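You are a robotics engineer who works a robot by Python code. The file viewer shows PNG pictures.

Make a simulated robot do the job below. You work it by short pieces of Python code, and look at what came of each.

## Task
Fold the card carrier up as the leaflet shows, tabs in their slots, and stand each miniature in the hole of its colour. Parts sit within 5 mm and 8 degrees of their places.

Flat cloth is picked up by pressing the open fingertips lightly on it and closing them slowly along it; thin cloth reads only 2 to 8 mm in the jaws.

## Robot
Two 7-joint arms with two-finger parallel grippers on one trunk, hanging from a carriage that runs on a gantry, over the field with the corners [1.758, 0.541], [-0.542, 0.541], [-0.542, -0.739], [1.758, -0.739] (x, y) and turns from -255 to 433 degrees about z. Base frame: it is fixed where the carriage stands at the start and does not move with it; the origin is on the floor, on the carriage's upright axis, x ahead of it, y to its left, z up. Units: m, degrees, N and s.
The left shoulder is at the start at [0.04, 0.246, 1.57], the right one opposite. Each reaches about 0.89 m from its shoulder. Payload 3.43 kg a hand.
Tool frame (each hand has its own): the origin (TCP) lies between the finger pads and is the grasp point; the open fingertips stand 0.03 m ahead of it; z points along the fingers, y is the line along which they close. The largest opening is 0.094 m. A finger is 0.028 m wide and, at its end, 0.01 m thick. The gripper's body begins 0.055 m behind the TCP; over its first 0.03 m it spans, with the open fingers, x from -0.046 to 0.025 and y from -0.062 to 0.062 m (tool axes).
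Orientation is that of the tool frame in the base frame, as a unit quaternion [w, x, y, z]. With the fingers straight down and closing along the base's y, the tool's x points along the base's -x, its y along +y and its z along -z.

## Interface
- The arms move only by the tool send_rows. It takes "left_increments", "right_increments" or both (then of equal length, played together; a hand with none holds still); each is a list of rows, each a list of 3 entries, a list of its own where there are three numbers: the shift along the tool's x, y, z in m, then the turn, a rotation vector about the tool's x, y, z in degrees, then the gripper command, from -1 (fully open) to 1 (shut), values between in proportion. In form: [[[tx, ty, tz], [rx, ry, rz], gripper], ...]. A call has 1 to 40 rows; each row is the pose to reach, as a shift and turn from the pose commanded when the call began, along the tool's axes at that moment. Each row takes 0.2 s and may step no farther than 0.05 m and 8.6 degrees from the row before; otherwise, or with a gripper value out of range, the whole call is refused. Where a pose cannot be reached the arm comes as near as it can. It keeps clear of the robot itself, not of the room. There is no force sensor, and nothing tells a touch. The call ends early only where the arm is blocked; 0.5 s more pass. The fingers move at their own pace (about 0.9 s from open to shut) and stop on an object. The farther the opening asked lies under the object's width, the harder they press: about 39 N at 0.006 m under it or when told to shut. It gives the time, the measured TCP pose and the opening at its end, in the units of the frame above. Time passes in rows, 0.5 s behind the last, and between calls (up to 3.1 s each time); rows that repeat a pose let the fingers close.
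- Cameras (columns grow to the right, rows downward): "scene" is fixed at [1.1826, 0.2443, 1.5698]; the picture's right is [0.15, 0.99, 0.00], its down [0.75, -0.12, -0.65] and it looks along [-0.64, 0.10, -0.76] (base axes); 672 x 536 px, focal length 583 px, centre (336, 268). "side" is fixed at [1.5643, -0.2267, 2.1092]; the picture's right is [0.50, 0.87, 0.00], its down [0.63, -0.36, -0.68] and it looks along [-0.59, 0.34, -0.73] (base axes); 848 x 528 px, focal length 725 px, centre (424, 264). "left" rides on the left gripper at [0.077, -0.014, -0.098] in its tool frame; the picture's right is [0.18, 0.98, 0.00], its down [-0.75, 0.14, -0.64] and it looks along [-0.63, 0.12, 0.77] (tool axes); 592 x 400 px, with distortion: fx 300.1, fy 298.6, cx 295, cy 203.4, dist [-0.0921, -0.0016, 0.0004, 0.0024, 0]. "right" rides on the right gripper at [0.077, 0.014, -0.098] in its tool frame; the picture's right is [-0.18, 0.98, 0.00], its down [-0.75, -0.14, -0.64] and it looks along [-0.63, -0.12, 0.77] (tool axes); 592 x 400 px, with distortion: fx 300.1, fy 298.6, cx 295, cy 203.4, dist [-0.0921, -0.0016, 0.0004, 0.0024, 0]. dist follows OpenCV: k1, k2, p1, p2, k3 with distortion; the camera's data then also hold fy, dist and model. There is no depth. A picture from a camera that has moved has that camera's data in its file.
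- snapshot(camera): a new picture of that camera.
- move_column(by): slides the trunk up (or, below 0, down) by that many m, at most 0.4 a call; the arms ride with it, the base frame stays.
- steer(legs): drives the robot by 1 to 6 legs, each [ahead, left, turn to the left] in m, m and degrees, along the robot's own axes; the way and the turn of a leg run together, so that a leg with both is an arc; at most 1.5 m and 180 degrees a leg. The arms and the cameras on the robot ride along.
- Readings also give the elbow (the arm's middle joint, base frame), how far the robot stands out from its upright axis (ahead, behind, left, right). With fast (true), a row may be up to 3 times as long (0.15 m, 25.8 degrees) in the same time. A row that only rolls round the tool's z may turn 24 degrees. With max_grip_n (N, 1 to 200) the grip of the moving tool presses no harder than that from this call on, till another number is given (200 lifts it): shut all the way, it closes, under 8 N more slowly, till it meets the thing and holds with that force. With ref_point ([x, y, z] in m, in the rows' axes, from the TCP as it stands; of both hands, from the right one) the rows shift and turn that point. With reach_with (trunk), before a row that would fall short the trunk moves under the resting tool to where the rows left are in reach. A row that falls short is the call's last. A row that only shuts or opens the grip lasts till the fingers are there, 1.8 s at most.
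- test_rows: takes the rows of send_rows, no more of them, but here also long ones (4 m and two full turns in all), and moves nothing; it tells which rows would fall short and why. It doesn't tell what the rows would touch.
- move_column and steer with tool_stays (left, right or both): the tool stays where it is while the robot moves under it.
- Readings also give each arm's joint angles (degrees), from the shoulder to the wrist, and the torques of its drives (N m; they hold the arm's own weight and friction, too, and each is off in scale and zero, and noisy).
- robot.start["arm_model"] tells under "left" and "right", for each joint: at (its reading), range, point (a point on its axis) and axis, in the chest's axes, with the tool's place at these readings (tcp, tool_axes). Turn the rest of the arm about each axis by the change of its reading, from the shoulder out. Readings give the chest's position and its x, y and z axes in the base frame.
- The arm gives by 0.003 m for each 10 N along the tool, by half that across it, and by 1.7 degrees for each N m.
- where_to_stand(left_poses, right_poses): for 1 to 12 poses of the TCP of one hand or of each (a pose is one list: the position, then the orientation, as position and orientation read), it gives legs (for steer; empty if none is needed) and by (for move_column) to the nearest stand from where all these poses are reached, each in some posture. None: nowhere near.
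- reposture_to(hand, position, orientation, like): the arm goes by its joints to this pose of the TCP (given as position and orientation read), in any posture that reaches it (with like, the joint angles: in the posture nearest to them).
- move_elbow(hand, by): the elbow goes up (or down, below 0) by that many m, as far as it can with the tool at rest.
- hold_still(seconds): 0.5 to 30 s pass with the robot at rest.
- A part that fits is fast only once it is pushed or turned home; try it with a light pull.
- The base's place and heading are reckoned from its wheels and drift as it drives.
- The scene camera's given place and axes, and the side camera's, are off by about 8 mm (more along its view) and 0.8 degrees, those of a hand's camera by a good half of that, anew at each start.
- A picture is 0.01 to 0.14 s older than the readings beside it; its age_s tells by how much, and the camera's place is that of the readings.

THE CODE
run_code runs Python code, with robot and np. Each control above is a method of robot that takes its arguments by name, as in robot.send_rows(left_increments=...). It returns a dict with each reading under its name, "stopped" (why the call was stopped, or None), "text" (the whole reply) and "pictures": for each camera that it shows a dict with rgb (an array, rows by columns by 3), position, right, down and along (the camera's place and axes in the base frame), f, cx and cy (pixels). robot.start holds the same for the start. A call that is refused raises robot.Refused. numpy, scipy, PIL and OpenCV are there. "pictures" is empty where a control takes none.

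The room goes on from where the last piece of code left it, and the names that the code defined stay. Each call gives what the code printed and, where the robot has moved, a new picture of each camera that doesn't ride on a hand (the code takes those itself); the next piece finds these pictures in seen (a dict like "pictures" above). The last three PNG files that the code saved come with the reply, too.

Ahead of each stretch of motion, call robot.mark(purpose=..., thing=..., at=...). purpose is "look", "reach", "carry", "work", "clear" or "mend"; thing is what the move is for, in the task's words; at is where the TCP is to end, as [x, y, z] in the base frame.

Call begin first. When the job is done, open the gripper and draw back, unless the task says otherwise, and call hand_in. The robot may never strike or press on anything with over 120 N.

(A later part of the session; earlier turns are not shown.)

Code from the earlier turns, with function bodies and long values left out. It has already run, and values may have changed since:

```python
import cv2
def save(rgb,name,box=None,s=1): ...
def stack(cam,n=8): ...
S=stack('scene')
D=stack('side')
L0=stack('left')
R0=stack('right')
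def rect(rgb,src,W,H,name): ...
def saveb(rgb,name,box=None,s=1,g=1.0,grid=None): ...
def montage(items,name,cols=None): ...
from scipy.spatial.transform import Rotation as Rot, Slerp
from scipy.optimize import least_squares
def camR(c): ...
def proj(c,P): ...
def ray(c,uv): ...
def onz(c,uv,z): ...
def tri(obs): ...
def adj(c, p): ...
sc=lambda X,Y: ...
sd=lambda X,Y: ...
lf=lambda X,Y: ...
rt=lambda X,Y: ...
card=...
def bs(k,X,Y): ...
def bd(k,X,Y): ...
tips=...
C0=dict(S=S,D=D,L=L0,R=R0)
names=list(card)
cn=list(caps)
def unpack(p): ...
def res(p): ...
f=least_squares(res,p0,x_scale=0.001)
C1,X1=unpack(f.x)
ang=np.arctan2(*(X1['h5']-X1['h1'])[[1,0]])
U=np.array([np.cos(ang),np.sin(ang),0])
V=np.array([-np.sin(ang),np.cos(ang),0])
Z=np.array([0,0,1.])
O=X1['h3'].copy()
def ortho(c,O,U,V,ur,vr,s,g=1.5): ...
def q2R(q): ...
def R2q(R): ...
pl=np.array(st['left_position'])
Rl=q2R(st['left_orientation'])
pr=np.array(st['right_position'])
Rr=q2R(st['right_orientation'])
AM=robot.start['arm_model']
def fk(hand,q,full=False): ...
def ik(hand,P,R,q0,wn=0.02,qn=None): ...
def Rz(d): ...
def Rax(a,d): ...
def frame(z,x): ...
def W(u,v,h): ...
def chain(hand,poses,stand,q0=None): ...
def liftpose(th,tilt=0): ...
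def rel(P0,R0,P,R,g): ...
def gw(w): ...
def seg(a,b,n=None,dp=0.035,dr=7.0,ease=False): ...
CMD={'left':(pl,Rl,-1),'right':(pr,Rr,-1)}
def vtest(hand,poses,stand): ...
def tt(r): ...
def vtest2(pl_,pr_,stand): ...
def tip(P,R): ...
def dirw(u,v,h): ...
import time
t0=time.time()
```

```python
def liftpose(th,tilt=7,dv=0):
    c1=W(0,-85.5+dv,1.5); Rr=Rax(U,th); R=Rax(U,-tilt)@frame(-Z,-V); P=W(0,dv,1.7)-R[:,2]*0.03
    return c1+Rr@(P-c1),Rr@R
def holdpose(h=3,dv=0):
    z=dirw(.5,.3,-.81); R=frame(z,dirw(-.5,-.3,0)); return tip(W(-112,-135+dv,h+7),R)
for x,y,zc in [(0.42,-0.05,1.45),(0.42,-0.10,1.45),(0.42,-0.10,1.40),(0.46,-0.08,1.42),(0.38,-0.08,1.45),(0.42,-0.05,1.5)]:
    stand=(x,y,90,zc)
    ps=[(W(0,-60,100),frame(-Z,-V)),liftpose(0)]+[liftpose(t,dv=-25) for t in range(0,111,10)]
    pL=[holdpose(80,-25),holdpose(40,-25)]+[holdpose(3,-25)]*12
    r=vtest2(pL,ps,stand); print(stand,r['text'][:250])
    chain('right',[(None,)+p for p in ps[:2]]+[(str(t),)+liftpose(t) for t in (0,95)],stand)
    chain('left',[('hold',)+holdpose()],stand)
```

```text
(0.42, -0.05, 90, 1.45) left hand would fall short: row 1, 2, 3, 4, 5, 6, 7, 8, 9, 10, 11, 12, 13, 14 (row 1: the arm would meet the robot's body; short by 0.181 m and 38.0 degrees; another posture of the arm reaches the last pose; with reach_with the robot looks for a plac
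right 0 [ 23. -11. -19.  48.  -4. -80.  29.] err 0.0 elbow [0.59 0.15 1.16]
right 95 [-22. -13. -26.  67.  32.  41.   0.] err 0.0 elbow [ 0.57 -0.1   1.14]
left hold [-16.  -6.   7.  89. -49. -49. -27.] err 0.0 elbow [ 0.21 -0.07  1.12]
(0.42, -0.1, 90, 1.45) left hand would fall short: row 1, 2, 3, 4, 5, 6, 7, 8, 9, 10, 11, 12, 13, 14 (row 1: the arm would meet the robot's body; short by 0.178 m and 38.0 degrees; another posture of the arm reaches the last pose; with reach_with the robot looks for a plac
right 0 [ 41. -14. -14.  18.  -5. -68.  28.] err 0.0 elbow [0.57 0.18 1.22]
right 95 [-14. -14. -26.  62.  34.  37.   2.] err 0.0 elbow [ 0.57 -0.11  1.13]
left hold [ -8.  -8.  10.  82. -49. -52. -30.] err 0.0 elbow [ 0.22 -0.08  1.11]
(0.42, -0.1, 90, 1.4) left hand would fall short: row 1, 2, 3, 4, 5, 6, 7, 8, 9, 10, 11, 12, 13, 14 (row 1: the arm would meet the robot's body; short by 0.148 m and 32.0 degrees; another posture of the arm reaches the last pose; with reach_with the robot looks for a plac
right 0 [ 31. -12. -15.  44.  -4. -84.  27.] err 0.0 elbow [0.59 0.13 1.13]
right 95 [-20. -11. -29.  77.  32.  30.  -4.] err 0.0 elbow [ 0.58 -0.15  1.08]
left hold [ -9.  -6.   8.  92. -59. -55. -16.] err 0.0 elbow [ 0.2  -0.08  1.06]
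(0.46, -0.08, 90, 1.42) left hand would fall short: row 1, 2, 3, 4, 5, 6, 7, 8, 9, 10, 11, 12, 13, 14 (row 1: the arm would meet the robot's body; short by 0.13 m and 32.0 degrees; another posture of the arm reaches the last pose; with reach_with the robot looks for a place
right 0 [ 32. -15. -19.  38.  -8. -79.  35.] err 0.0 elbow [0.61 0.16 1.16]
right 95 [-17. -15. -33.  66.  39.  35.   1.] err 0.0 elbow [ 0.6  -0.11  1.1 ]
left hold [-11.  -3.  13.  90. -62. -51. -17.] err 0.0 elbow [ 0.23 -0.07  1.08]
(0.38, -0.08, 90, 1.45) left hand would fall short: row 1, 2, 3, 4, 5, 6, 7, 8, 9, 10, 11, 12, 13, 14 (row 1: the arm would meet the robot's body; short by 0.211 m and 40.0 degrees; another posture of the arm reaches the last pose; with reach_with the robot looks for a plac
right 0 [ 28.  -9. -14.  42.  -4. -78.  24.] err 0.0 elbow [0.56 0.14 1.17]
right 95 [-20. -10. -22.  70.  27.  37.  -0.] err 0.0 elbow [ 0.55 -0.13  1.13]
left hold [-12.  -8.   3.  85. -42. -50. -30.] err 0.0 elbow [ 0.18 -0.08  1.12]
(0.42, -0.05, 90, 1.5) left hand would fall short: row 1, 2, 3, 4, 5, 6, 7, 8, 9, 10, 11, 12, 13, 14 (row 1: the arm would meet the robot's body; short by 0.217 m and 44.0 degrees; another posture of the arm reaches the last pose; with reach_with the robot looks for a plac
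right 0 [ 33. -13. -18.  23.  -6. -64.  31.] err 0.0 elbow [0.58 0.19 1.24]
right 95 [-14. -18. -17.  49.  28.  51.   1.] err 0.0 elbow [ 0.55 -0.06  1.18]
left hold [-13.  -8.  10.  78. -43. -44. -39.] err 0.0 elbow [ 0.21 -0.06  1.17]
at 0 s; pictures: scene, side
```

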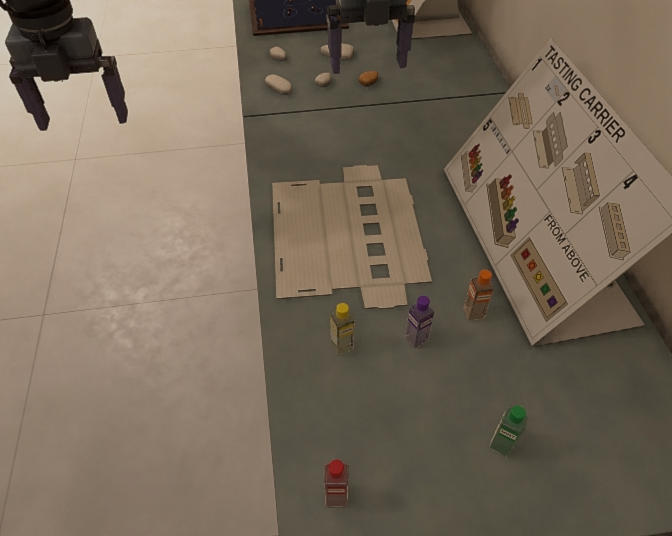

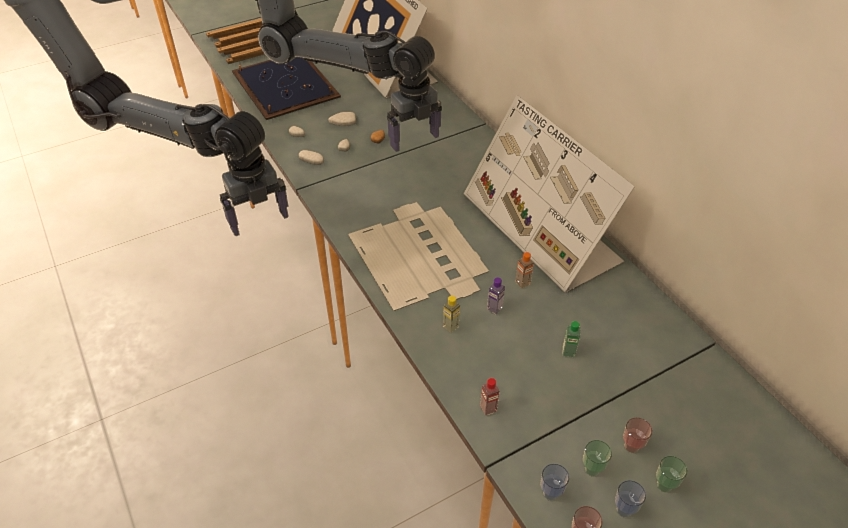

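```python
for x,y,zc in [(0.42,-0.05,1.45),(0.42,-0.08,1.42),(0.40,-0.06,1.42),(0.44,-0.05,1.42)]:
    stand=(x,y,90,zc)
    ps=[(W(0,-60,100),frame(-Z,-V)),liftpose(0)]+[liftpose(t,dv=-25) for t in range(0,111,10)]
    r=vtest('right',ps,stand); print(stand,r['text'][:250])
    ps=[(W(100,-60,160),frame(-Z,-V))]+[(X1[n]-Z*0.02,frame(-Z,-V)) for n in cn]+[(W(100,-125,90),frame(-Z,-V))]
    r=vtest('right',ps,stand); print('  bottles',r['text'][:250])
```

```text
(0.42, -0.05, 90, 1.45) right hand would fall short: row 14 (row 14: the arm would meet the robot's body; short by 0.018 m and 11.0 degrees; the last pose is in reach with the trunk moved by -0.1 m; with reach_with the robot looks for a place from which the rows are in reac
  bottles every row is in reach
(0.42, -0.08, 90, 1.42) right hand would fall short: row 14 (row 14: the arm would meet the robot's body; short by 0.009 m and 5.0 degrees; the last pose is in reach with the trunk moved by -0.05 m; with reach_with the robot looks for a place from which the rows are in reac
  bottles every row is in reach
(0.4, -0.06, 90, 1.42) right hand would fall short: row 14 (row 14: the arm would meet the robot's body; short by 0.004 m and 3.0 degrees; the last pose is in reach with the trunk moved by -0.05 m; with reach_with the robot looks for a place from which the rows are in reac
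  bottles every row is in reach
(0.44, -0.05, 90, 1.42) right hand would fall short: row 10, 11, 12, 13, 14 (row 10: joint 3, 5 at its end (1 is at the shoulder); short by 0.009 m and 5.0 degrees; the last pose is in reach with the trunk moved by -0.05 m; with reach_with the robot looks for a place from w
  bottles every row is in reach
at 0 s; pictures: scene, side
```

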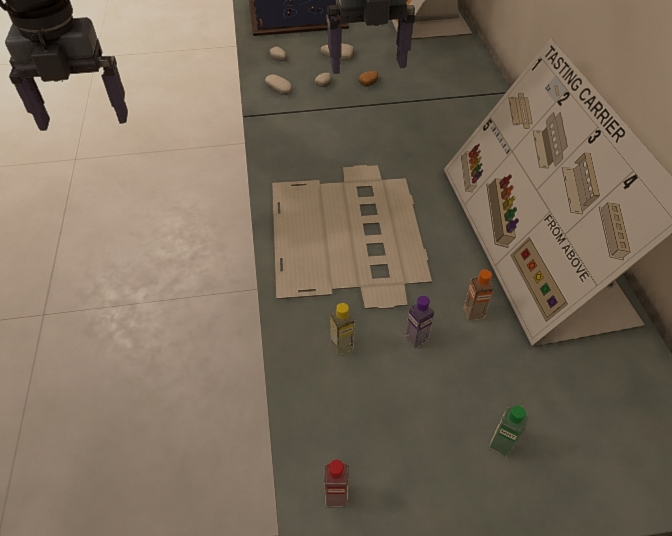

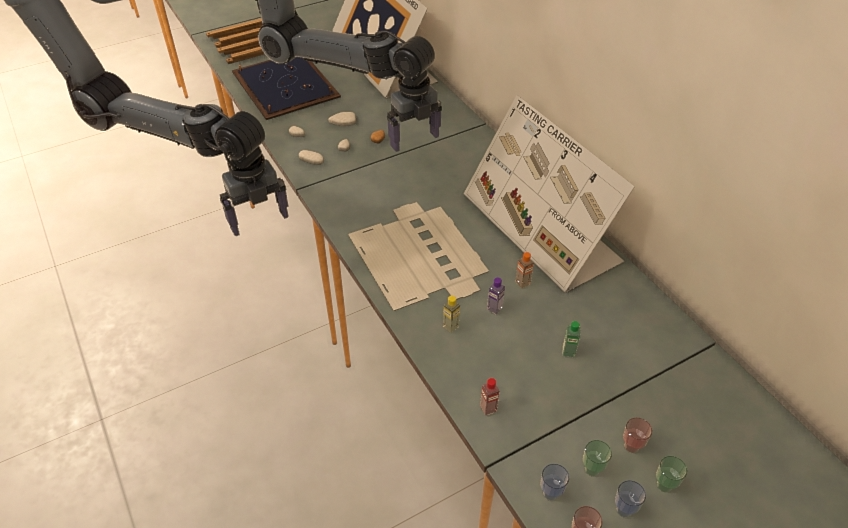

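```python
stand=(0.38,-0.06,90,1.41)
ps=[(W(0,-60,100),frame(-Z,-V)),liftpose(0)]+[liftpose(t,dv=-25) for t in range(0,111,10)]
r=vtest('right',ps,stand); print(r['text'][:200])
robot.mark(purpose='reach',thing='card carrier',at=[0.366,0.40,0.952])
r=robot.steer(legs=[[0.251,-0.346,90]]); print(r['text'])
if abs(r['robot x, y, heading'][0]-0.38)<0.03:
    r=robot.move_column(by=-0.16); print(r['text'])
```

```text
every row is in reach
t: 4.4
left_position: [-0.055, 0.3103, 1.1011]
left_orientation: [0.0, -0.706, 0.708, 0.0]
left_width: 0.0941
left_joint angles: [-2.1, -0.9, 29.1, 106.7, 0.9, -104.5, -30.0]
left_joint torques: [8.78, 5.32, 0.6, 7.88, -0.01, -0.1, 0.13]
left_elbow: [0.1174, -0.003, 1.2277]
right_position: [0.3628, 0.4037, 1.1129]
right_orientation: [0.0, -0.706, 0.708, 0.0]
right_width: 0.0941
right_joint angles: [15.9, -9.6, -30.3, 83.4, -0.1, -101.9, 31.7]
right_joint torques: [14.54, -7.89, 0.37, 8.87, 0.03, 0.08, -0.04]
right_elbow: [0.5503, 0.0953, 1.2559]
trunk travel left (down, up): [-0.723, 0.058]
robot x, y, heading: [0.376, -0.059, 89.8]
stands out: [0.516, 0.094, 0.493, 0.312]
chest position: [0.3742, -0.0592, 1.57]
chest axes: [[0.004, 1.0, 0.0], [-1.0, 0.004, 0.0001], [0.0001, 0.0, 1.0]]
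cut short: leg 1
t: 6.9
left_position: [-0.0551, 0.3107, 0.941]
left_orientation: [0.0, -0.706, 0.708, 0.0]
left_width: 0.0941
left_joint angles: [-2.1, -0.9, 29.1, 106.7, 0.9, -104.4, -30.0]
left_joint torques: [8.51, 4.56, 0.75, 7.84, -0.01, 0.05, 0.12]
left_elbow: [0.1194, -0.0034, 1.0713]
right_position: [0.3633, 0.4055, 0.9529]
right_orientation: [0.0, -0.706, 0.708, 0.0]
right_width: 0.0941
right_joint angles: [15.9, -9.5, -30.5, 83.4, 0.7, -101.8, 31.2]
right_joint torques: [15.19, -8.37, 0.56, 8.66, -0.12, 0.19, -0.08]
right_elbow: [0.5488, 0.0991, 1.0988]
trunk travel left (down, up): [-0.563, 0.218]
robot x, y, heading: [0.3762, -0.0589, 89.8]
stands out: [0.516, 0.094, 0.493, 0.312]
chest position: [0.3748, -0.0591, 1.4106]
chest axes: [[0.0038, 1.0, 0.0], [-1.0, 0.0038, 0.0], [0.0, 0.0, 1.0]]
at 7 s; pictures: scene, side
```

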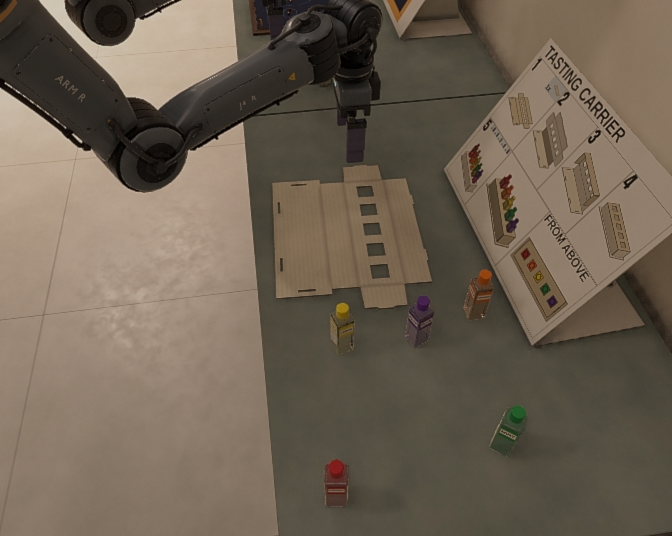

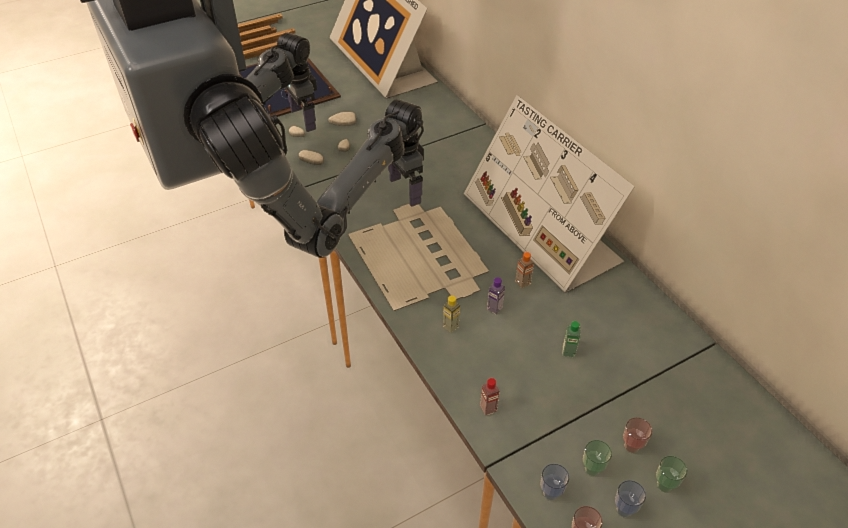

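```python
last=r
def snap(cam,n=6):
    rs=[robot.snapshot(camera=cam) for i in range(n)]
    d=dict(rs[0]['pictures'][cam]); d['rgb']=np.mean([x['pictures'][cam]['rgb'] for x in rs],0); return d
R1=snap('right'); L1=snap('left'); S1=snap('scene',3); D1=snap('side',3)
st1=last
print({a:b for a,b in R1.items() if a!='rgb'})
def mark_(c,P,col=(255,0,0),rad=1):
    a=c['rgb'].copy()
    for q in proj(c,np.array(P)): cv2.circle(a,(int(q[0]),int(q[1])),rad,col,-1)
    return a
def fixc(c,k): return adj(c,f.x[6*'SDLR'.index(k):6*'SDLR'.index(k)+6])
montage([(mark_(fixc(S1,'S'),[R1['position']]),(260,0,410,170),5,1.8),(mark_(fixc(D1,'D'),[R1['position']]),(330,80,480,220),5,1.5)],'a.png',2)
saveb(R1['rgb'],'b.png',None,2.5)
saveb(L1['rgb'],'c.png',None,2)
```

```text
{'position': array([0.3478, 0.328 , 1.0508]), 'right': array([-9.823e-01,  1.876e-01,  2.000e-04]), 'down': array([0.1439, 0.7527, 0.6424]), 'along': array([ 0.1204,  0.631 , -0.7664]), 'f': 300.1, 'cx': 295.0, 'cy': 203.4, 'fy': 298.6, 'dist': array([-0.0921, -0.0016,  0.0004,  0.0024,  0.    ]), 'model': 'radial', 'age_s': 0.095}
at 7 s; pictures: a.png, b.png, c.png
```

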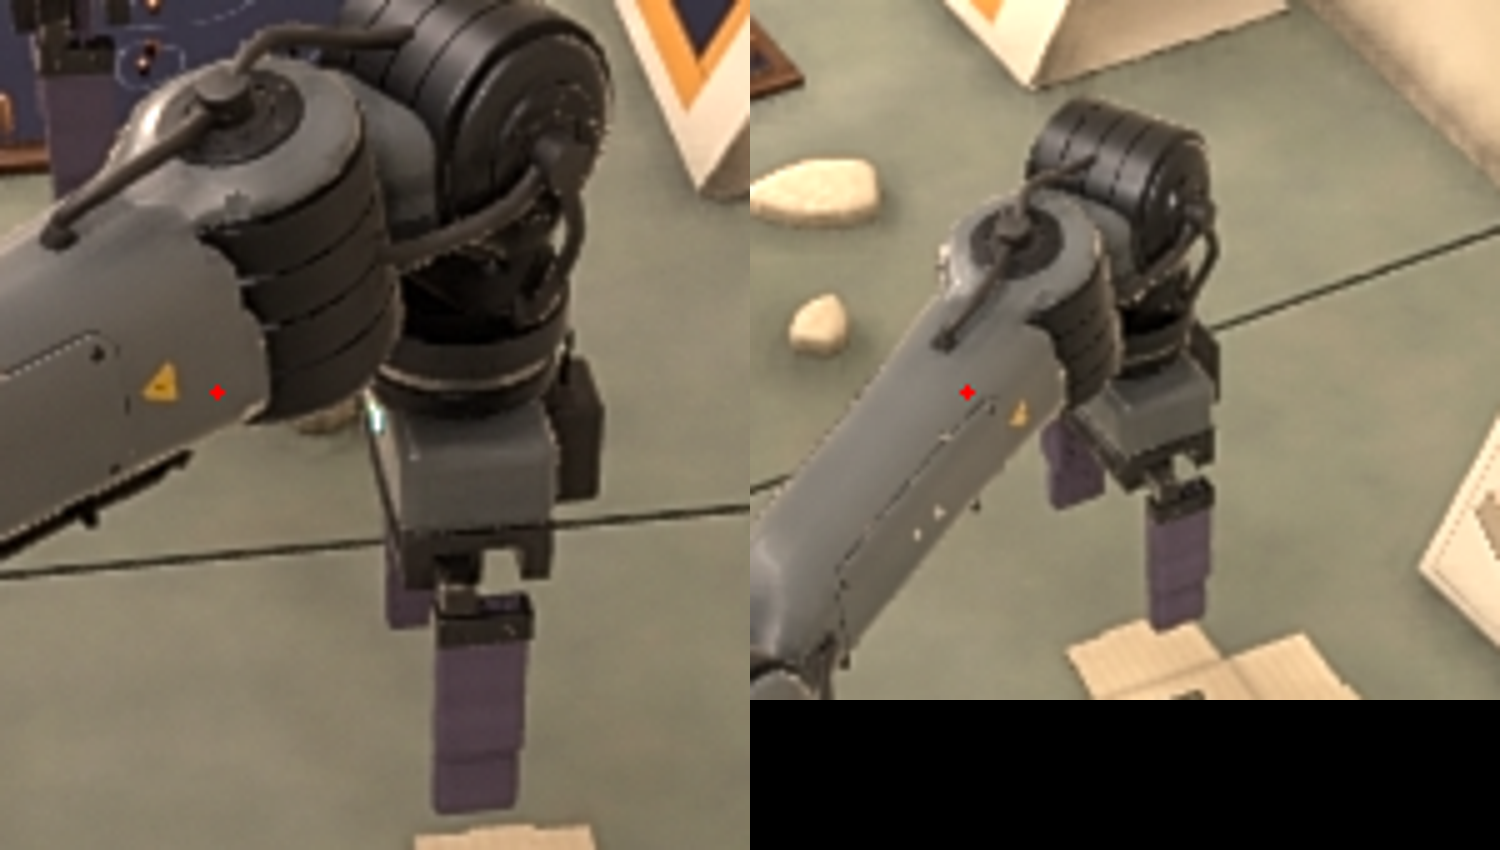

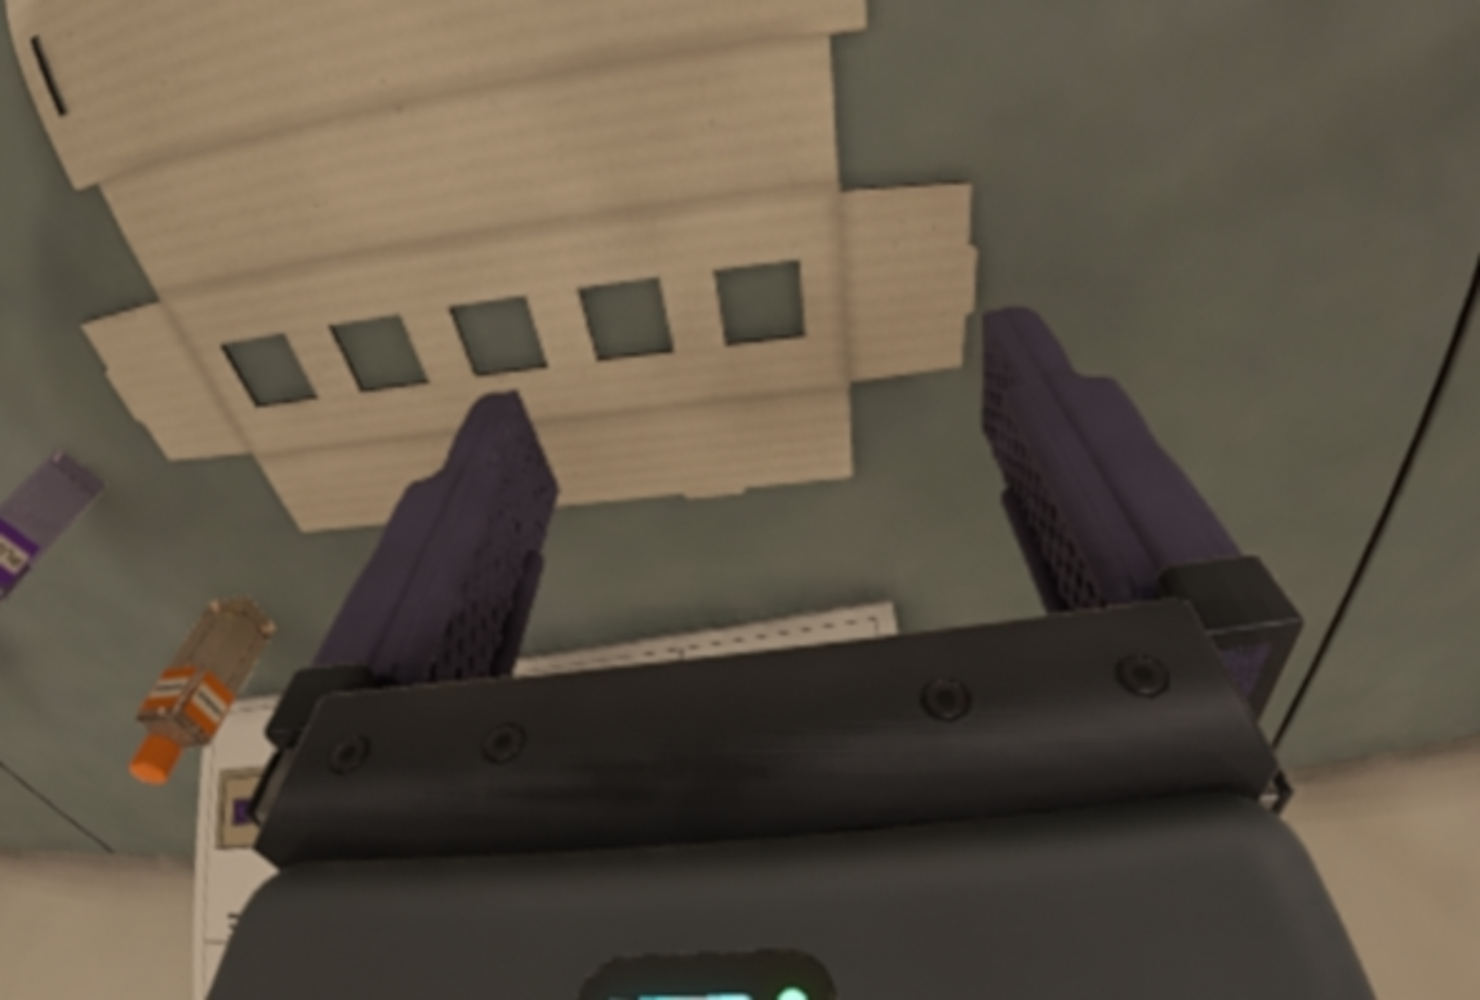

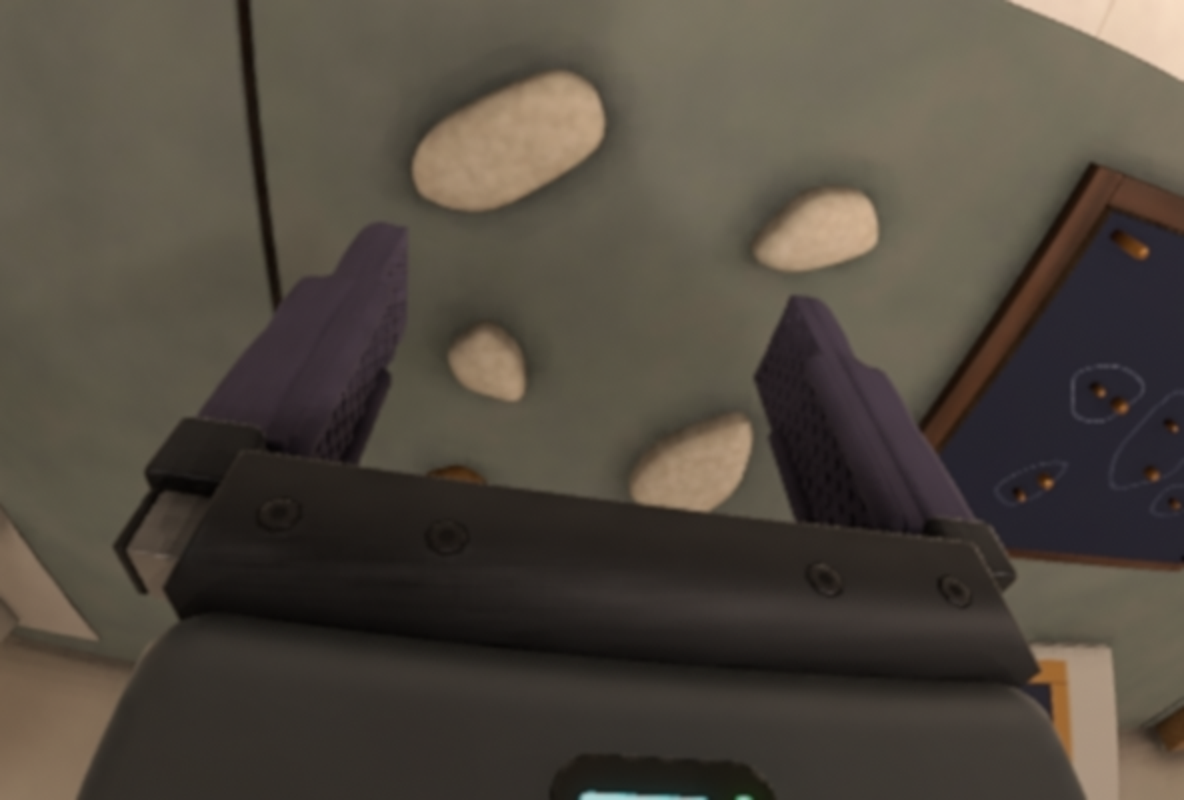

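```python
from scipy.ndimage import map_coordinates, gaussian_filter
def edgefind(c,A,B,sign=0,rad=2.5,step=3.0,thr=4,trim=0.12,ch=None):
    """points of the image edge near segment A-B; sign>0: brighter on the left normal side"""
    if '_g' not in c: c['_g']=gaussian_filter(np.asarray(c['rgb'],float)[...,0]*.7+np.asarray(c['rgb'],float)[...,1]*.3,0.5)
    g=c['_g'] if ch is None else ch; H,Wd=g.shape
    a,b=proj(c,np.array([A,B])); n=max(2,int(np.linalg.norm(b-a)/step)); n=min(n,25)
    out=[]
    for s in np.linspace(trim,1-trim,n):
        P=A+(B-A)*s; q=proj(c,P)[0]; t=proj(c,P+(B-A)*0.01)[0]-q; t/=np.linalg.norm(t); nn=np.array([t[1],-t[0]])
        if not(4<q[0]<Wd-4 and 4<q[1]<H-4): continue
        if 'mask' in c and c['mask'][int(q[1]),int(q[0])]: continue
        d=np.arange(-rad-1,rad+1.01,0.25); pr_=0
        for o in (-1,0,1): pp=q+np.outer(d,nn)+t*o-0.5; pr_=pr_+map_coordinates(g,[pp[:,1],pp[:,0]],order=3,prefilter=False)/3
        gr=np.gradient(pr_,d); gr=np.abs(gr) if sign==0 else gr*sign
        k=4+np.argmax(gr[4:-4])
        if gr[k]<thr or k in(4,len(gr)-5): continue
        dd=d[k]+0.25*0.5*(gr[k-1]-gr[k+1])/(gr[k-1]-2*gr[k]+gr[k+1]-1e-9)
        out.append((s,q+nn*dd,nn))
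    return out
dn=['hw','hp','wl','fw','fl','fa','bl','bf','bb']
d0=np.array([15,50,129.5,84,174,35.3,141,-177,-85.])
def outline(d):
    hw,hp,wl,fw,fl,fa,bl,bf,bb=d; E=[]   # card lies on the left of each edge, seen from above
    for k in range(-2,3):
        c=[(k*hp-hw,-hw),(k*hp-hw,hw),(k*hp+hw,hw),(k*hp+hw,-hw)]
        E+=[(c[i],c[(i+1)%4]) for i in range(4)]
    E+=[((-bl,bf),(bl,bf)),((bl,bf),(bl,bb)),((-bl,bb),(-bl,bf)),((wl,bb),(wl,-40)),((-wl,-40),(-wl,bb)),((wl,40),(wl,fw)),((-wl,fw),(-wl,40)),
        ((wl,fw),(84,fw)),((55,fw),(-55,fw)),((-84,fw),(-wl,fw)),((fl,-fa),(fl,-14)),((fl,14),(fl,fa)),((-fl,fa),(-fl,14)),((-fl,-14),(-fl,-fa))]
    return E
def maskhand(c):
    a=np.asarray(c['rgb']); m=(a[...,1]<58)&(a[...,2]>=a[...,1]-2)
    m=cv2.morphologyEx(m.astype(np.uint8),cv2.MORPH_OPEN,np.ones((5,5)))
    return cv2.dilate(m,np.ones((11,11)))>0
views={'S':S,'D':D,'L0':L0,'R0':R0,'R1':R1}
for k in ('L0','R0','R1'): views[k]['mask']=maskhand(views[k])
def drift(c,dv):
    d=dict(c); R=Rz(np.degrees(dv[2])); o=np.array([0.376,-0.059,0])
    d['position']=R@(c['position']-o)+o+np.r_[dv[:2],0]
    for k in ('right','down','along'): d[k]=R@c[k]
    return d
# parameters: 24 camera, 3 drift, 4 card pose, 9 dims
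def model(p):
    C={'S':drift(adj(S,p[0:6]),p[24:27]),'D':drift(adj(D,p[6:12]),p[24:27]),'L0':drift(adj(L0,p[12:18]),p[24:27]),'R0':drift(adj(R0,p[18:24]),p[24:27]),'R1':adj(R1,p[18:24])}
    o=p[27:30]; Rm=Rz(np.degrees(p[30])); E=[[o+Rm@np.r_[a,0]/1000 for a in e] for e in outline(p[31:40]*1000)]
    return C,np.array(E)
ftR=[((14,-47,30),(515/2.5,391/2.5)),((-14,-47,30),(558/2.5,492/2.5)),((14,47,30),(983/2.5,315/2.5)),((-14,47,30),(981/2.5,425/2.5))]
ftL=[((14,-47,30),(140+319/5,568/5)),((-14,-47,30),(140+318/5,805/5)),((14,47,30),(792/2,294/2)),((-14,47,30),(755/2,378/2))]
for P,uv in ftR: print('R',proj(adj(R0,f.x[18:24]),pr+Rr@np.array(P)/1000).round(1),proj(R0,pr+Rr@np.array(P)/1000).round(1),np.round(uv,1))
for P,uv in ftL: print('L',proj(adj(L0,f.x[12:18]),pl+Rl@np.array(P)/1000).round(1),proj(L0,pl+Rl@np.array(P)/1000).round(1),np.round(uv,1))
hc=[(268,370),(379,354),(499,336),(626,319),(760,302)]
for n,uv in zip(['h5','h4','h3','h2','h1'],hc): print(n,onz(adj(R1,f.x[18:24]),np.array(uv)/2.5,.806).round(4),X1[n].round(4))
```

```text
R [[202.1 161.6]] [[193.6 151.2]] [206.  156.4]
R [[220.3 202.6]] [[213.3 194.9]] [223.2 196.8]
R [[389.2 130.9]] [[389.  117.8]] [393.2 126. ]
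R [[388.8 178.2]] [[388.7 168.4]] [392.4 170. ]
L [[205.2 117.3]] [[196.9 118.6]] [203.8 113.6]
L [[204.9 165.4]] [[197.6 169. ]] [203.6 161. ]
L [[390.7 149.5]] [[392.6 151.4]] [396. 147.]
L [[372.  191.5]] [[373.  195.3]] [377.5 189. ]
h5 [0.5544 0.4201 0.806 ] [0.5593 0.4238 0.806 ]
h4 [0.5064 0.4234 0.806 ] [0.5094 0.427  0.806 ]
h3 [0.4582 0.426  0.806 ] [0.4599 0.4299 0.806 ]
h2 [0.4104 0.4288 0.806 ] [0.4101 0.4334 0.806 ]
h1 [0.3623 0.4314 0.806 ] [0.3605 0.4363 0.806 ]
at 7 s; pictures: none, as the robot has not moved
```

```python
def prior(p):
    r=[]
    for i,k in enumerate('SDLR'):
        s=1 if k in 'SD' else .7
        r+=list(p[6*i:6*i+3]/(np.array([.005,.005,.008])*s))+list(p[6*i+3:6*i+6]/(np.radians(.6)*s))
    r+=list(p[24:27]/np.array([.005,.005,.008]))
    return r
key={'S':'S','D':'D','L':'L0','R':'R0'}
def extra(p,C):
    r=[]
    for P,uv in ftR: r+=list((proj(adj(R0,p[18:24]),pr+Rr@np.array(P)/1000)[0]-uv)/1.0)
    for P,uv in ftL: r+=list((proj(adj(L0,p[12:18]),pl+Rl@np.array(P)/1000)[0]-uv)/1.0)
    for P,k,uv in tips:
        P=np.array(P)+[0.008,0,0]
        r+=list((proj(adj(C0[k],p[6*'SD'.index(k):6*'SD'.index(k)+6]),P)[0]-uv)/1.5)
    return r
loc={n:np.array([(X1[n]-O)@U,(X1[n]-O)@V,0]) for n in names}
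def res1(p):
    C,E=model(p); o=p[27:30]; Rm=Rz(np.degrees(p[30])); r=prior(p)+extra(p,C); sc_=p[32]/0.0498
    for n in names:
        for k,uv in card[n].items(): r+=list((proj(C[key[k]],o+Rm@loc[n]*sc_)[0]-uv)/0.4)
    for n,uv in zip(['h5','h4','h3','h2','h1'],hc): r+=list((proj(C['R1'],o+Rm@loc[n]*sc_)[0]-np.array(uv)/2.5)/0.4)
    r+=list((p[31:40]-d0/1000)/0.003)
    return np.array(r)
p=np.r_[f.x[:24],0,0,0,O,ang,d0/1000]
g1=least_squares(res1,p,x_scale=0.001); p=g1.x; print(g1.cost,p[24:33].round(4))
for it in range(3):
    C,E=model(p); obs=[]
    for k in C:
        for j,(A,B) in enumerate(E):
            e=edgefind(C[k],A,B,sign=1,rad=3 if it==0 else 2)
            if e: obs.append((k,j,np.array([x[0] for x in e]),np.array([x[1] for x in e]),np.array([x[2] for x in e])))
    def res2(pp):
        C,E=model(pp); r=prior(pp)+extra(pp,C); bias=dict(zip(C,pp[40:45]))
        for k,j,s,q,nn in obs:
            A,B=E[j]; r+=list((((proj(C[k],A+np.outer(s,B-A))-q)*nn).sum(1)-bias[k])/0.5)
        r+=list((pp[31:40]-d0/1000)/0.003)+list(pp[40:45]/0.3)
        return np.array(r)
    g2=least_squares(res2,np.r_[p[:40],np.zeros(5)],x_scale=np.r_[np.ones(40)*.001,np.ones(5)*.1],loss='soft_l1'); p=g2.x
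    print(len(g2.fun),g2.cost,'drift',p[24:27].round(4),'card',p[27:30].round(4),np.degrees(p[30]).round(2),(p[31:40]*1000).round(1),p[40:].round(2))
print(p[:24].reshape(4,6).round(4)); print(g2.fun[27:27+32].round(1))
print(np.sqrt(np.diag(np.linalg.inv(g2.jac.T@g2.jac)))[24:33].round(4))
```

```text
24.32177616282159 [ 2.900e-03 -1.000e-04  4.400e-03  4.653e-01  4.301e-01  8.007e-01
 -6.030e-02  1.500e-02  5.000e-02]
1066 36.918518585703836 drift [0.0008 0.0007 0.0014] card [0.4652 0.4309 0.8009] -3.5 [  15.1   49.9  130.    84.   174.    35.4  141.  -177.1  -85. ] [-0.04 -0.02 -0.04 -0.04 -0.11]
1068 36.58952045099804 drift [0.0007 0.0007 0.0012] card [0.4653 0.431  0.8007] -3.52 [  15.1   50.   130.1   84.1  174.1   35.3  141.1 -177.2  -85. ] [-0.05 -0.03 -0.06 -0.07 -0.13]
1065 36.415946866957526 drift [0.0008 0.0007 0.0013] card [0.4653 0.4309 0.8008] -3.51 [  15.1   49.9  130.    84.1  174.1   35.3  141.1 -177.1  -85. ] [-0.04 -0.03 -0.05 -0.06 -0.12]
[[ 0.0059 -0.0016  0.0061 -0.0056  0.0036  0.003 ]
 [-0.0021  0.001   0.0017  0.0014 -0.0008 -0.0023]
 [-0.0026  0.003  -0.0024 -0.0015  0.0011 -0.0025]
 [-0.0022 -0.0007 -0.0078  0.0028 -0.0115 -0.0026]]
[ 0.6 -0.6  1.2  0.3 -0.8 -1.3 -0.4  2.3  0.2 -0.8  0.2  2.  -0.  -0.8
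 -1.2  0.8  0.2 -0.6 -1.  -0.9  0.6 -0.8 -0.5 -0.8  0.5 -0.1 -0.6 -0.2
  0.4 -0.4 -0.5 -0.3]
[0.0013 0.0007 0.002  0.0005 0.0007 0.0009 0.0022 0.0001 0.0001]
at 7 s; pictures: none, as the robot has not moved
```

```python
PC=p.copy()
O=PC[27:30].copy(); ang=PC[30]; U=np.array([np.cos(ang),np.sin(ang),0]); V=np.array([-np.sin(ang),np.cos(ang),0]); ZT=O[2]-0.003
def cam(k,n=5):
    c=snap(k,n)
    if k=='scene': return drift(adj(c,PC[0:6]),PC[24:27])
    if k=='side': return drift(adj(c,PC[6:12]),PC[24:27])
    c=adj(c,PC[12:18] if k=='left' else PC[18:24]); c['mask']=maskhand(c); return c
def uvh(P):
    d=np.asarray(P)-np.r_[O[:2],ZT]; return (np.stack([d@U,d@V,d@Z],-1)*1000).round(1)
def meas(r,h): return np.array(r[h+'_position']),q2R(r[h+'_orientation'])
CMD={h:meas(last,h)+(-1,) for h in ('left','right')}
def path(start,wps,v=0.03,w=6.5,rnd=0.35,n=None):
    """smooth rows through waypoints (P,R,g); v,w: top step per row"""
    pts=[start]+list(wps); R0=start[1]
    ls=[max(np.linalg.norm(b[0]-a[0])/v,np.degrees(Rot.from_matrix(a[1].T@b[1]).magnitude())/w,abs(b[2]-a[2])/0.5,1e-3) for a,b in zip(pts,pts[1:])]
    s=np.r_[0,np.cumsum(ls)]; T=s[-1]
    sl=Slerp(s,Rot.from_matrix([q[1] for q in pts])); Ps=np.array([q[0] for q in pts]); gs=[q[2] for q in pts]
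    N=n or int(np.ceil(T+1.5)); out=[]
    tt_=np.linspace(0,N,2001); ramp=min(1.5,N/2); vel=np.clip(np.minimum(tt_,N-tt_)/ramp,0,1); cs_=np.cumsum(vel); cs_=cs_/cs_[-1]*T
    for i in range(1,N+1):
        x=np.interp(i,tt_,cs_) if i<N else T
        hw=min(rnd*3,x,T-x); xs=np.clip(x+np.linspace(-hw,hw,9),0,T)
        P=np.array([np.interp(xs,s,Ps[:,k]).mean() for k in range(3)])
        out.append((P,sl(xs).mean().as_matrix(),float(np.interp(x,s,gs))))
    return out
def rows_of(left,right):
    n=max(len(left or []),len(right or [])); d={}
    for h,ps in (('left',left),('right',right)):
        if ps: d[h]=list(ps)+[ps[-1]]*(n-len(ps))
    return d,n
def test(left=None,right=None):
    d,n=rows_of(left,right); k=int(np.ceil(n/40))
    idx=list(range(n-1,-1,-k))[::-1]
    return robot.test_rows(**{h+'_increments':[rel(CMD[h][0],CMD[h][1],*ps[i]) for i in idx] for h,ps in d.items()})['text']
def go(left=None,right=None,**kw):
    global last
    d,n=rows_of(left,right); k=int(np.ceil(n/40)); m=int(np.ceil(n/k))
    for i in range(0,n,m):
        last=robot.send_rows(**{h+'_increments':[rel(CMD[h][0],CMD[h][1],*q) for q in ps[i:i+m]] for h,ps in d.items()},**kw)
        for h,ps in d.items(): CMD[h]=ps[min(i+m,n)-1]
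        if last['stopped'] or 'short' in last['text']:
            print('!!',last['stopped'],last['text']); return False
    rep(); return True
def rep():
    for h in ('left','right'):
        P,R=meas(last,h); e=Rot.from_matrix(R@CMD[h][1].T).as_rotvec(degrees=True)
        print(h,'tip',uvh(P+R[:,2]*.03),'err',(uvh(P)-uvh(CMD[h][0])).round(1),np.round([e@U,e@V,e[2]],1),'w',last[h+'_width'],'q',last[h+'_joint angles'],'tq',last[h+'_joint torques'])
def T(u,v,h,R,w): return tip(W(u,v,h),R)+(gw(w),)
TILT=8
RR=Rax(U,-TILT)@frame(-Z,-V)
RH=frame(dirw(.5,.3,-.81),dirw(-.3,-1,0))
pR=path(CMD['right'],[T(-10,0,55,RR,84),T(0,1,22,RR,84)])
pL=path(CMD['left'],[T(-200,-185,70,RH,0)],v=0.035)
print(len(pR),len(pL),test(pL,pR))
print(onz(model(PC)[0]['S'],(263,369),ZT),onz(model(PC)[0]['S'],(246,130),ZT))
```

```text
7 11 left hand would fall short: row 8, 9, 10, 11 (row 8: the arm would meet the robot's body; short by 0.032 m and 4.0 degrees; another posture of the arm reaches the last pose; with reach_with the robot looks for a place from which the rows are in reach)
[0.72218204 0.2137609  0.7977957 ] [0.13383482 0.22156797 0.7977957 ]
at 7 s; pictures: scene, side
```

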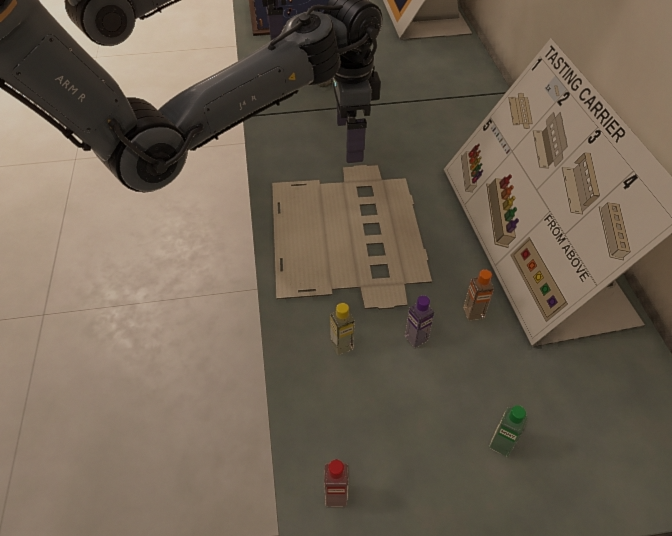

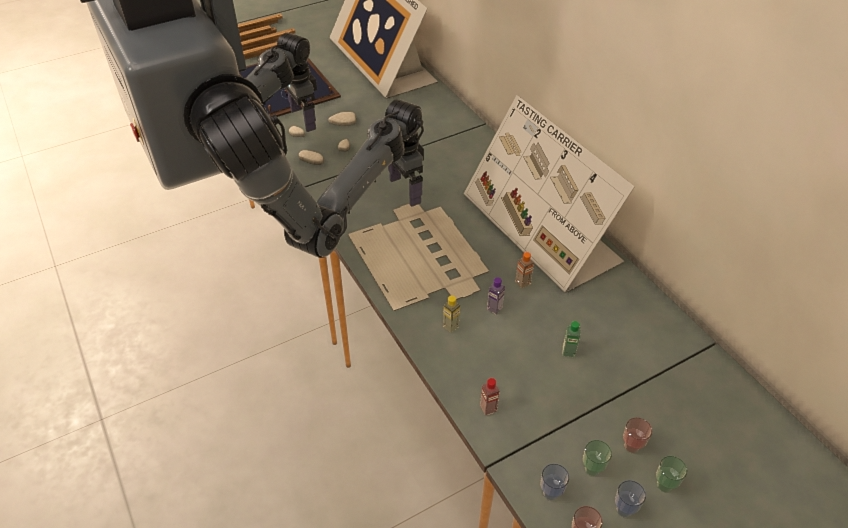

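```python
ST=(0.3748,-0.0591,89.8,1.4106)
for z,x in [((.5,.3,-.81),(-.3,-1,0)),((.35,.35,-.87),(-.3,-1,0)),((.35,.35,-.87),(-1,-1,0)),((.25,.45,-.85),(0,-1,0)),((.5,.3,-.81),(-1,-1,0)),((.5,.3,-.81),(-1,-.3,0))]:
    RH=frame(dirw(*z),dirw(*x))
    pL=path(CMD['left'],[T(-170,-150,60,RH,0),T(-112,-150,10,RH,0)],v=0.035)
    print(z,x,len(pL),test(pL,None)[:170])
    chain('left',[(None,)+q[:2] for q in pL[::3]]+[('end',)+pL[-1][:2]],ST)
```

```text
(0.5, 0.3, -0.81) (-0.3, -1, 0) 14 left hand would fall short: row 8, 9, 10, 11, 12, 13, 14 (row 8: the arm would meet the robot's body; short by 0.033 m and 4.0 degrees; another posture of the arm reaches
left end [  -3.  -23.   -3.   90.   84.  -96. -101.] err 69.3 elbow [ 0.26 -0.    1.1 ]
(0.35, 0.35, -0.87) (-0.3, -1, 0) 14 left hand would fall short: row 7, 8, 9, 10, 11, 12, 13, 14 (row 7: the arm would meet the robot's body; short by 0.011 m and 1.0 degrees; another posture of the arm reac
left end [-23.  -7. -11. 101. -16. -56.   4.] err 0.0 elbow [ 0.18 -0.12  1.09]
(0.35, 0.35, -0.87) (-1, -1, 0) 14 left hand would fall short: row 7, 8, 9, 10, 11, 12, 13, 14 (row 7: the arm would meet the robot's body; short by 0.033 m and 6.0 degrees; another posture of the arm reac
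left end [-23.  -7. -11. 101. -16. -56. -28.] err 0.0 elbow [ 0.18 -0.12  1.09]
(0.25, 0.45, -0.85) (0, -1, 0) 14 left hand would fall short: row 6, 7, 8, 9, 10, 11, 12, 13, 14 (row 6: the arm would meet the robot's body; short by 0.01 m and 1.0 degrees; another posture of the arm re
left end [-26.  -7. -19. 102.   4. -49.   7.] err 0.0 elbow [ 0.18 -0.14  1.1 ]
(0.5, 0.3, -0.81) (-1, -1, 0) 14 left hand would fall short: row 7, 8, 9, 10, 11, 12, 13, 14 (row 7: the arm would meet the robot's body; short by 0.033 m and 6.0 degrees; another posture of the arm reac
left end [  -3.  -23.   -3.   90.   84.  -96. -132.] err 69.3 elbow [ 0.26 -0.    1.1 ]
(0.5, 0.3, -0.81) (-1, -0.3, 0) 17 left hand would fall short: row 8, 9, 10, 11, 12, 13, 14, 15, 16, 17 (row 8: the arm would meet the robot's body; short by 0.025 m and 7.0 degrees; another posture of the
left end [  -3.  -23.   -3.   90.   84.  -96. -166.] err 69.3 elbow [ 0.26 -0.    1.1 ]
at 7 s; pictures: scene, side
```

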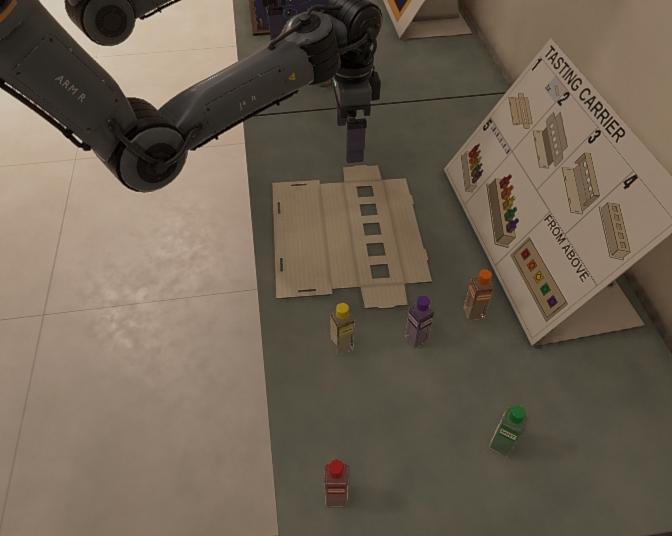

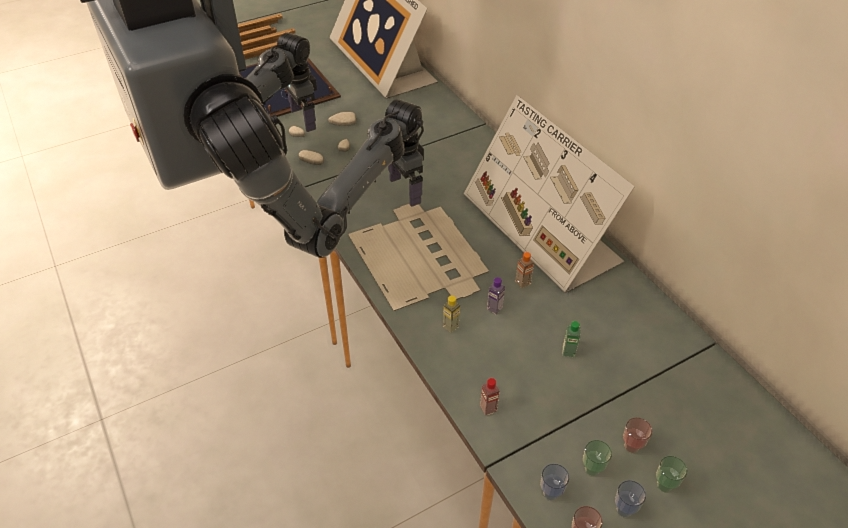

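```python
def ikw(hand,P,R,j2,q0=None):
    st=last; c=np.array(st['chest position']); Rc=np.array(st['chest axes']).T
    rg=np.array(AM[hand]['range']); Pc=Rc.T@(P-c); Rl_=Rc.T@R; best=None
    for q0_ in ([q0] if q0 is not None else [[0,j2,-20,90,0,-70,j7] for j7 in (-100,0,100)]):
        def r(q):
            p_,Rt=fk(hand,q); return np.r_[(p_-Pc)*1000,np.degrees(Rot.from_matrix(Rt@Rl_.T).as_rotvec())*3,.3*(q[1]-j2)]
        f_=least_squares(r,np.clip(q0_,rg[:,0]+1,rg[:,1]-1),bounds=(rg[:,0],rg[:,1]))
        if best is None or f_.cost<best.cost: best=f_
    pts=fk(hand,best.x,True)[2]@Rc.T+c
    return best.x.round(0),round(float(np.linalg.norm(best.fun[:6])),1),uvh(pts[3]).round(0),uvh(pts[4]).round(0),uvh(pts[5]).round(0)
for z,x in [((.5,.3,-.81),(-.3,-1,0)),((.4,.35,-.85),(-1,-1,0))]:
    RH=frame(dirw(*z),dirw(*x))
    for j2 in (-5,5,15,25): print(z,ikw('left',*T(-112,-140,10,RH,0)[:2],j2))
for t in (0,30,60,90):
    for j2 in (-10,0): print('R',t,ikw('right',*liftpose(t,8),j2))
```

```text
(0.5, 0.3, -0.81) (array([-17.,  -5.,  -3.,  95., -44., -52.,  28.]), 0.0, array([-274., -535.,  281.]), array([-275., -263.,  194.]), array([-222., -206.,  188.]))
(0.5, 0.3, -0.81) (array([-14.,   5., -12.,  95., -43., -46.,  39.]), 0.0, array([-328., -524.,  278.]), array([-284., -253.,  200.]), array([-222., -206.,  188.]))
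(0.5, 0.3, -0.81) (array([-10.,  15., -23.,  96., -39., -41.,  51.]), 0.0, array([-382., -501.,  282.]), array([-289., -243.,  206.]), array([-222., -206.,  188.]))
(0.5, 0.3, -0.81) (array([ -2.,  25., -37.,  96., -34., -36.,  63.]), 0.0, array([-435., -465.,  297.]), array([-291., -234.,  214.]), array([-222., -206.,  188.]))
(0.4, 0.35, -0.85) (array([-20.,  -5.,  -9.,  99., -26., -54., -18.]), 0.0, array([-269., -555.,  286.]), array([-240., -284.,  205.]), array([-200., -217.,  196.]))
(0.4, 0.35, -0.85) (array([-17.,   5., -18.,  99., -27., -51.,  -4.]), 0.0, array([-324., -540.,  280.]), array([-252., -274.,  207.]), array([-200., -217.,  196.]))
(0.4, 0.35, -0.85) (array([-11.,  15., -28.,  99., -26., -47.,  10.]), 0.0, array([-380., -512.,  283.]), array([-261., -263.,  211.]), array([-200., -217.,  196.]))
(0.4, 0.35, -0.85) (array([ -3.,  25., -42.,  99., -24., -44.,  25.]), 0.0, array([-433., -468.,  296.]), array([-267., -251.,  218.]), array([-200., -217.,  196.]))
R 0 (array([ 21., -10., -15.,  58.,  18., -88.,   3.]), 0.0, array([ 108., -300.,  312.]), array([  5., -46., 234.]), array([ -0.,  30., 220.]))
R 0 (array([ 35.,  -0., -25.,  41., -64., -70.,  85.]), 0.0, array([ 157., -222.,  353.]), array([ 73.,  28., 246.]), array([ -0.,  30., 220.]))
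R 30 (array([ -0., -10., -24.,  87.,  46., -63., -20.]), 0.0, array([ 110., -418.,  281.]), array([ -24., -168.,  256.]), array([ -0., -94., 248.]))
R 30 (array([  2.,  -0., -32.,  89.,  34., -69.,   1.]), 0.0, array([ 164., -404.,  275.]), array([   2., -172.,  247.]), array([ -0., -94., 248.]))
R 60 (array([-22., -10., -24.,  99.,  31., -24., -14.]), 0.0, array([ 118., -539.,  294.]), array([  -8., -292.,  231.]), array([  -0., -216.,  211.]))
R 60 (array([-16.,   0., -34.,  98.,  39., -28.,  -5.]), 0.0, array([ 170., -512.,  281.]), array([  -3., -293.,  224.]), array([  -0., -216.,  211.]))
R 90 (array([-29., -10., -21.,  88.,  20.,  24.,  -8.]), 0.0, array([ 122., -581.,  309.]), array([   4., -370.,  158.]), array([  -0., -304.,  118.]))
R 90 (array([-23.,   0., -36.,  85.,  40.,  19.,   4.]), 0.0, array([ 171., -552.,  292.]), array([  -2., -373.,  152.]), array([  -0., -304.,  118.]))
at 7 s; pictures: none, as the robot has not moved
```

```python
RH=frame(dirw(.45,.35,-.82),dirw(-1,-1,0))
pR=path(CMD['right'],[T(-10,0,55,RR,84),T(0,1,22,RR,84)])
robot.mark(purpose='reach',thing='card carrier deck',at=list(pR[-1][0]))
go(None,pR)
Ph,Rh,_=T(-125,-150,45,RH,0)
q=ikw('left',Ph,Rh,14); print(q)
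robot.mark(purpose='reach',thing='card carrier base',at=list(Ph))
last=robot.reposture_to(hand='left',position=[float(x) for x in Ph],orientation=[float(x) for x in R2q(Rh)],like=[float(x) for x in q[0]])
CMD['left']=(Ph,Rh,-1); print(last['stopped'],last['chest position']); rep()
R2=cam('right'); L2=cam('left')
saveb(R2['rgb'],'a.png',None,2.5); saveb(L2['rgb'],'b.png',None,2)
```

```text
left tip [-512.  -152.   112.7] err [ 0.  -0.1 -0.5] [0. 0. 0.] w 0.0941 q [-2.1, -0.9, 29.1, 106.6, 0.9, -104.4, -30.0] tq [9.21, 5.01, 0.69, 7.98, -0.02, -0.02, 0.1]
right tip [-0.   0.  20.5] err [ 0.1 -1.  -1.5] [0.  0.2 0. ] w 0.0843 q [19.3, -8.0, -13.7, 63.4, -1.9, -91.5, 21.0] tq [16.99, -5.08, -0.54, 8.4, -0.03, -0.02, -0.02]
(array([-16.,  14., -20., 106., -37., -48.,  15.]), 0.0, array([-376., -536.,  286.]), array([-289., -270.,  236.]), array([-224., -227.,  226.]))
None [0.3736, -0.0584, 1.4092]
left tip [-125.5 -149.6   44.9] err [-0.5  0.4 -0.1] [ 0.   0.1 -0.1] w 0.0941 q [-15.9, 14.9, -20.4, 106.4, -37.1, -47.6, 15.4] tq [5.24, -0.2, 2.07, 7.94, 0.07, 0.67, 0.17]
right tip [ 0.3  0.4 20.8] err [ 0.5 -0.7 -1.2] [0.  0.2 0. ] w 0.0843 q [19.3, -8.0, -13.6, 63.6, -1.9, -91.7, 20.9] tq [16.13, -5.03, -0.2, 8.27, -0.07, 0.0, -0.09]
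at 11 s; pictures: scene, side, a.png, b.png
```

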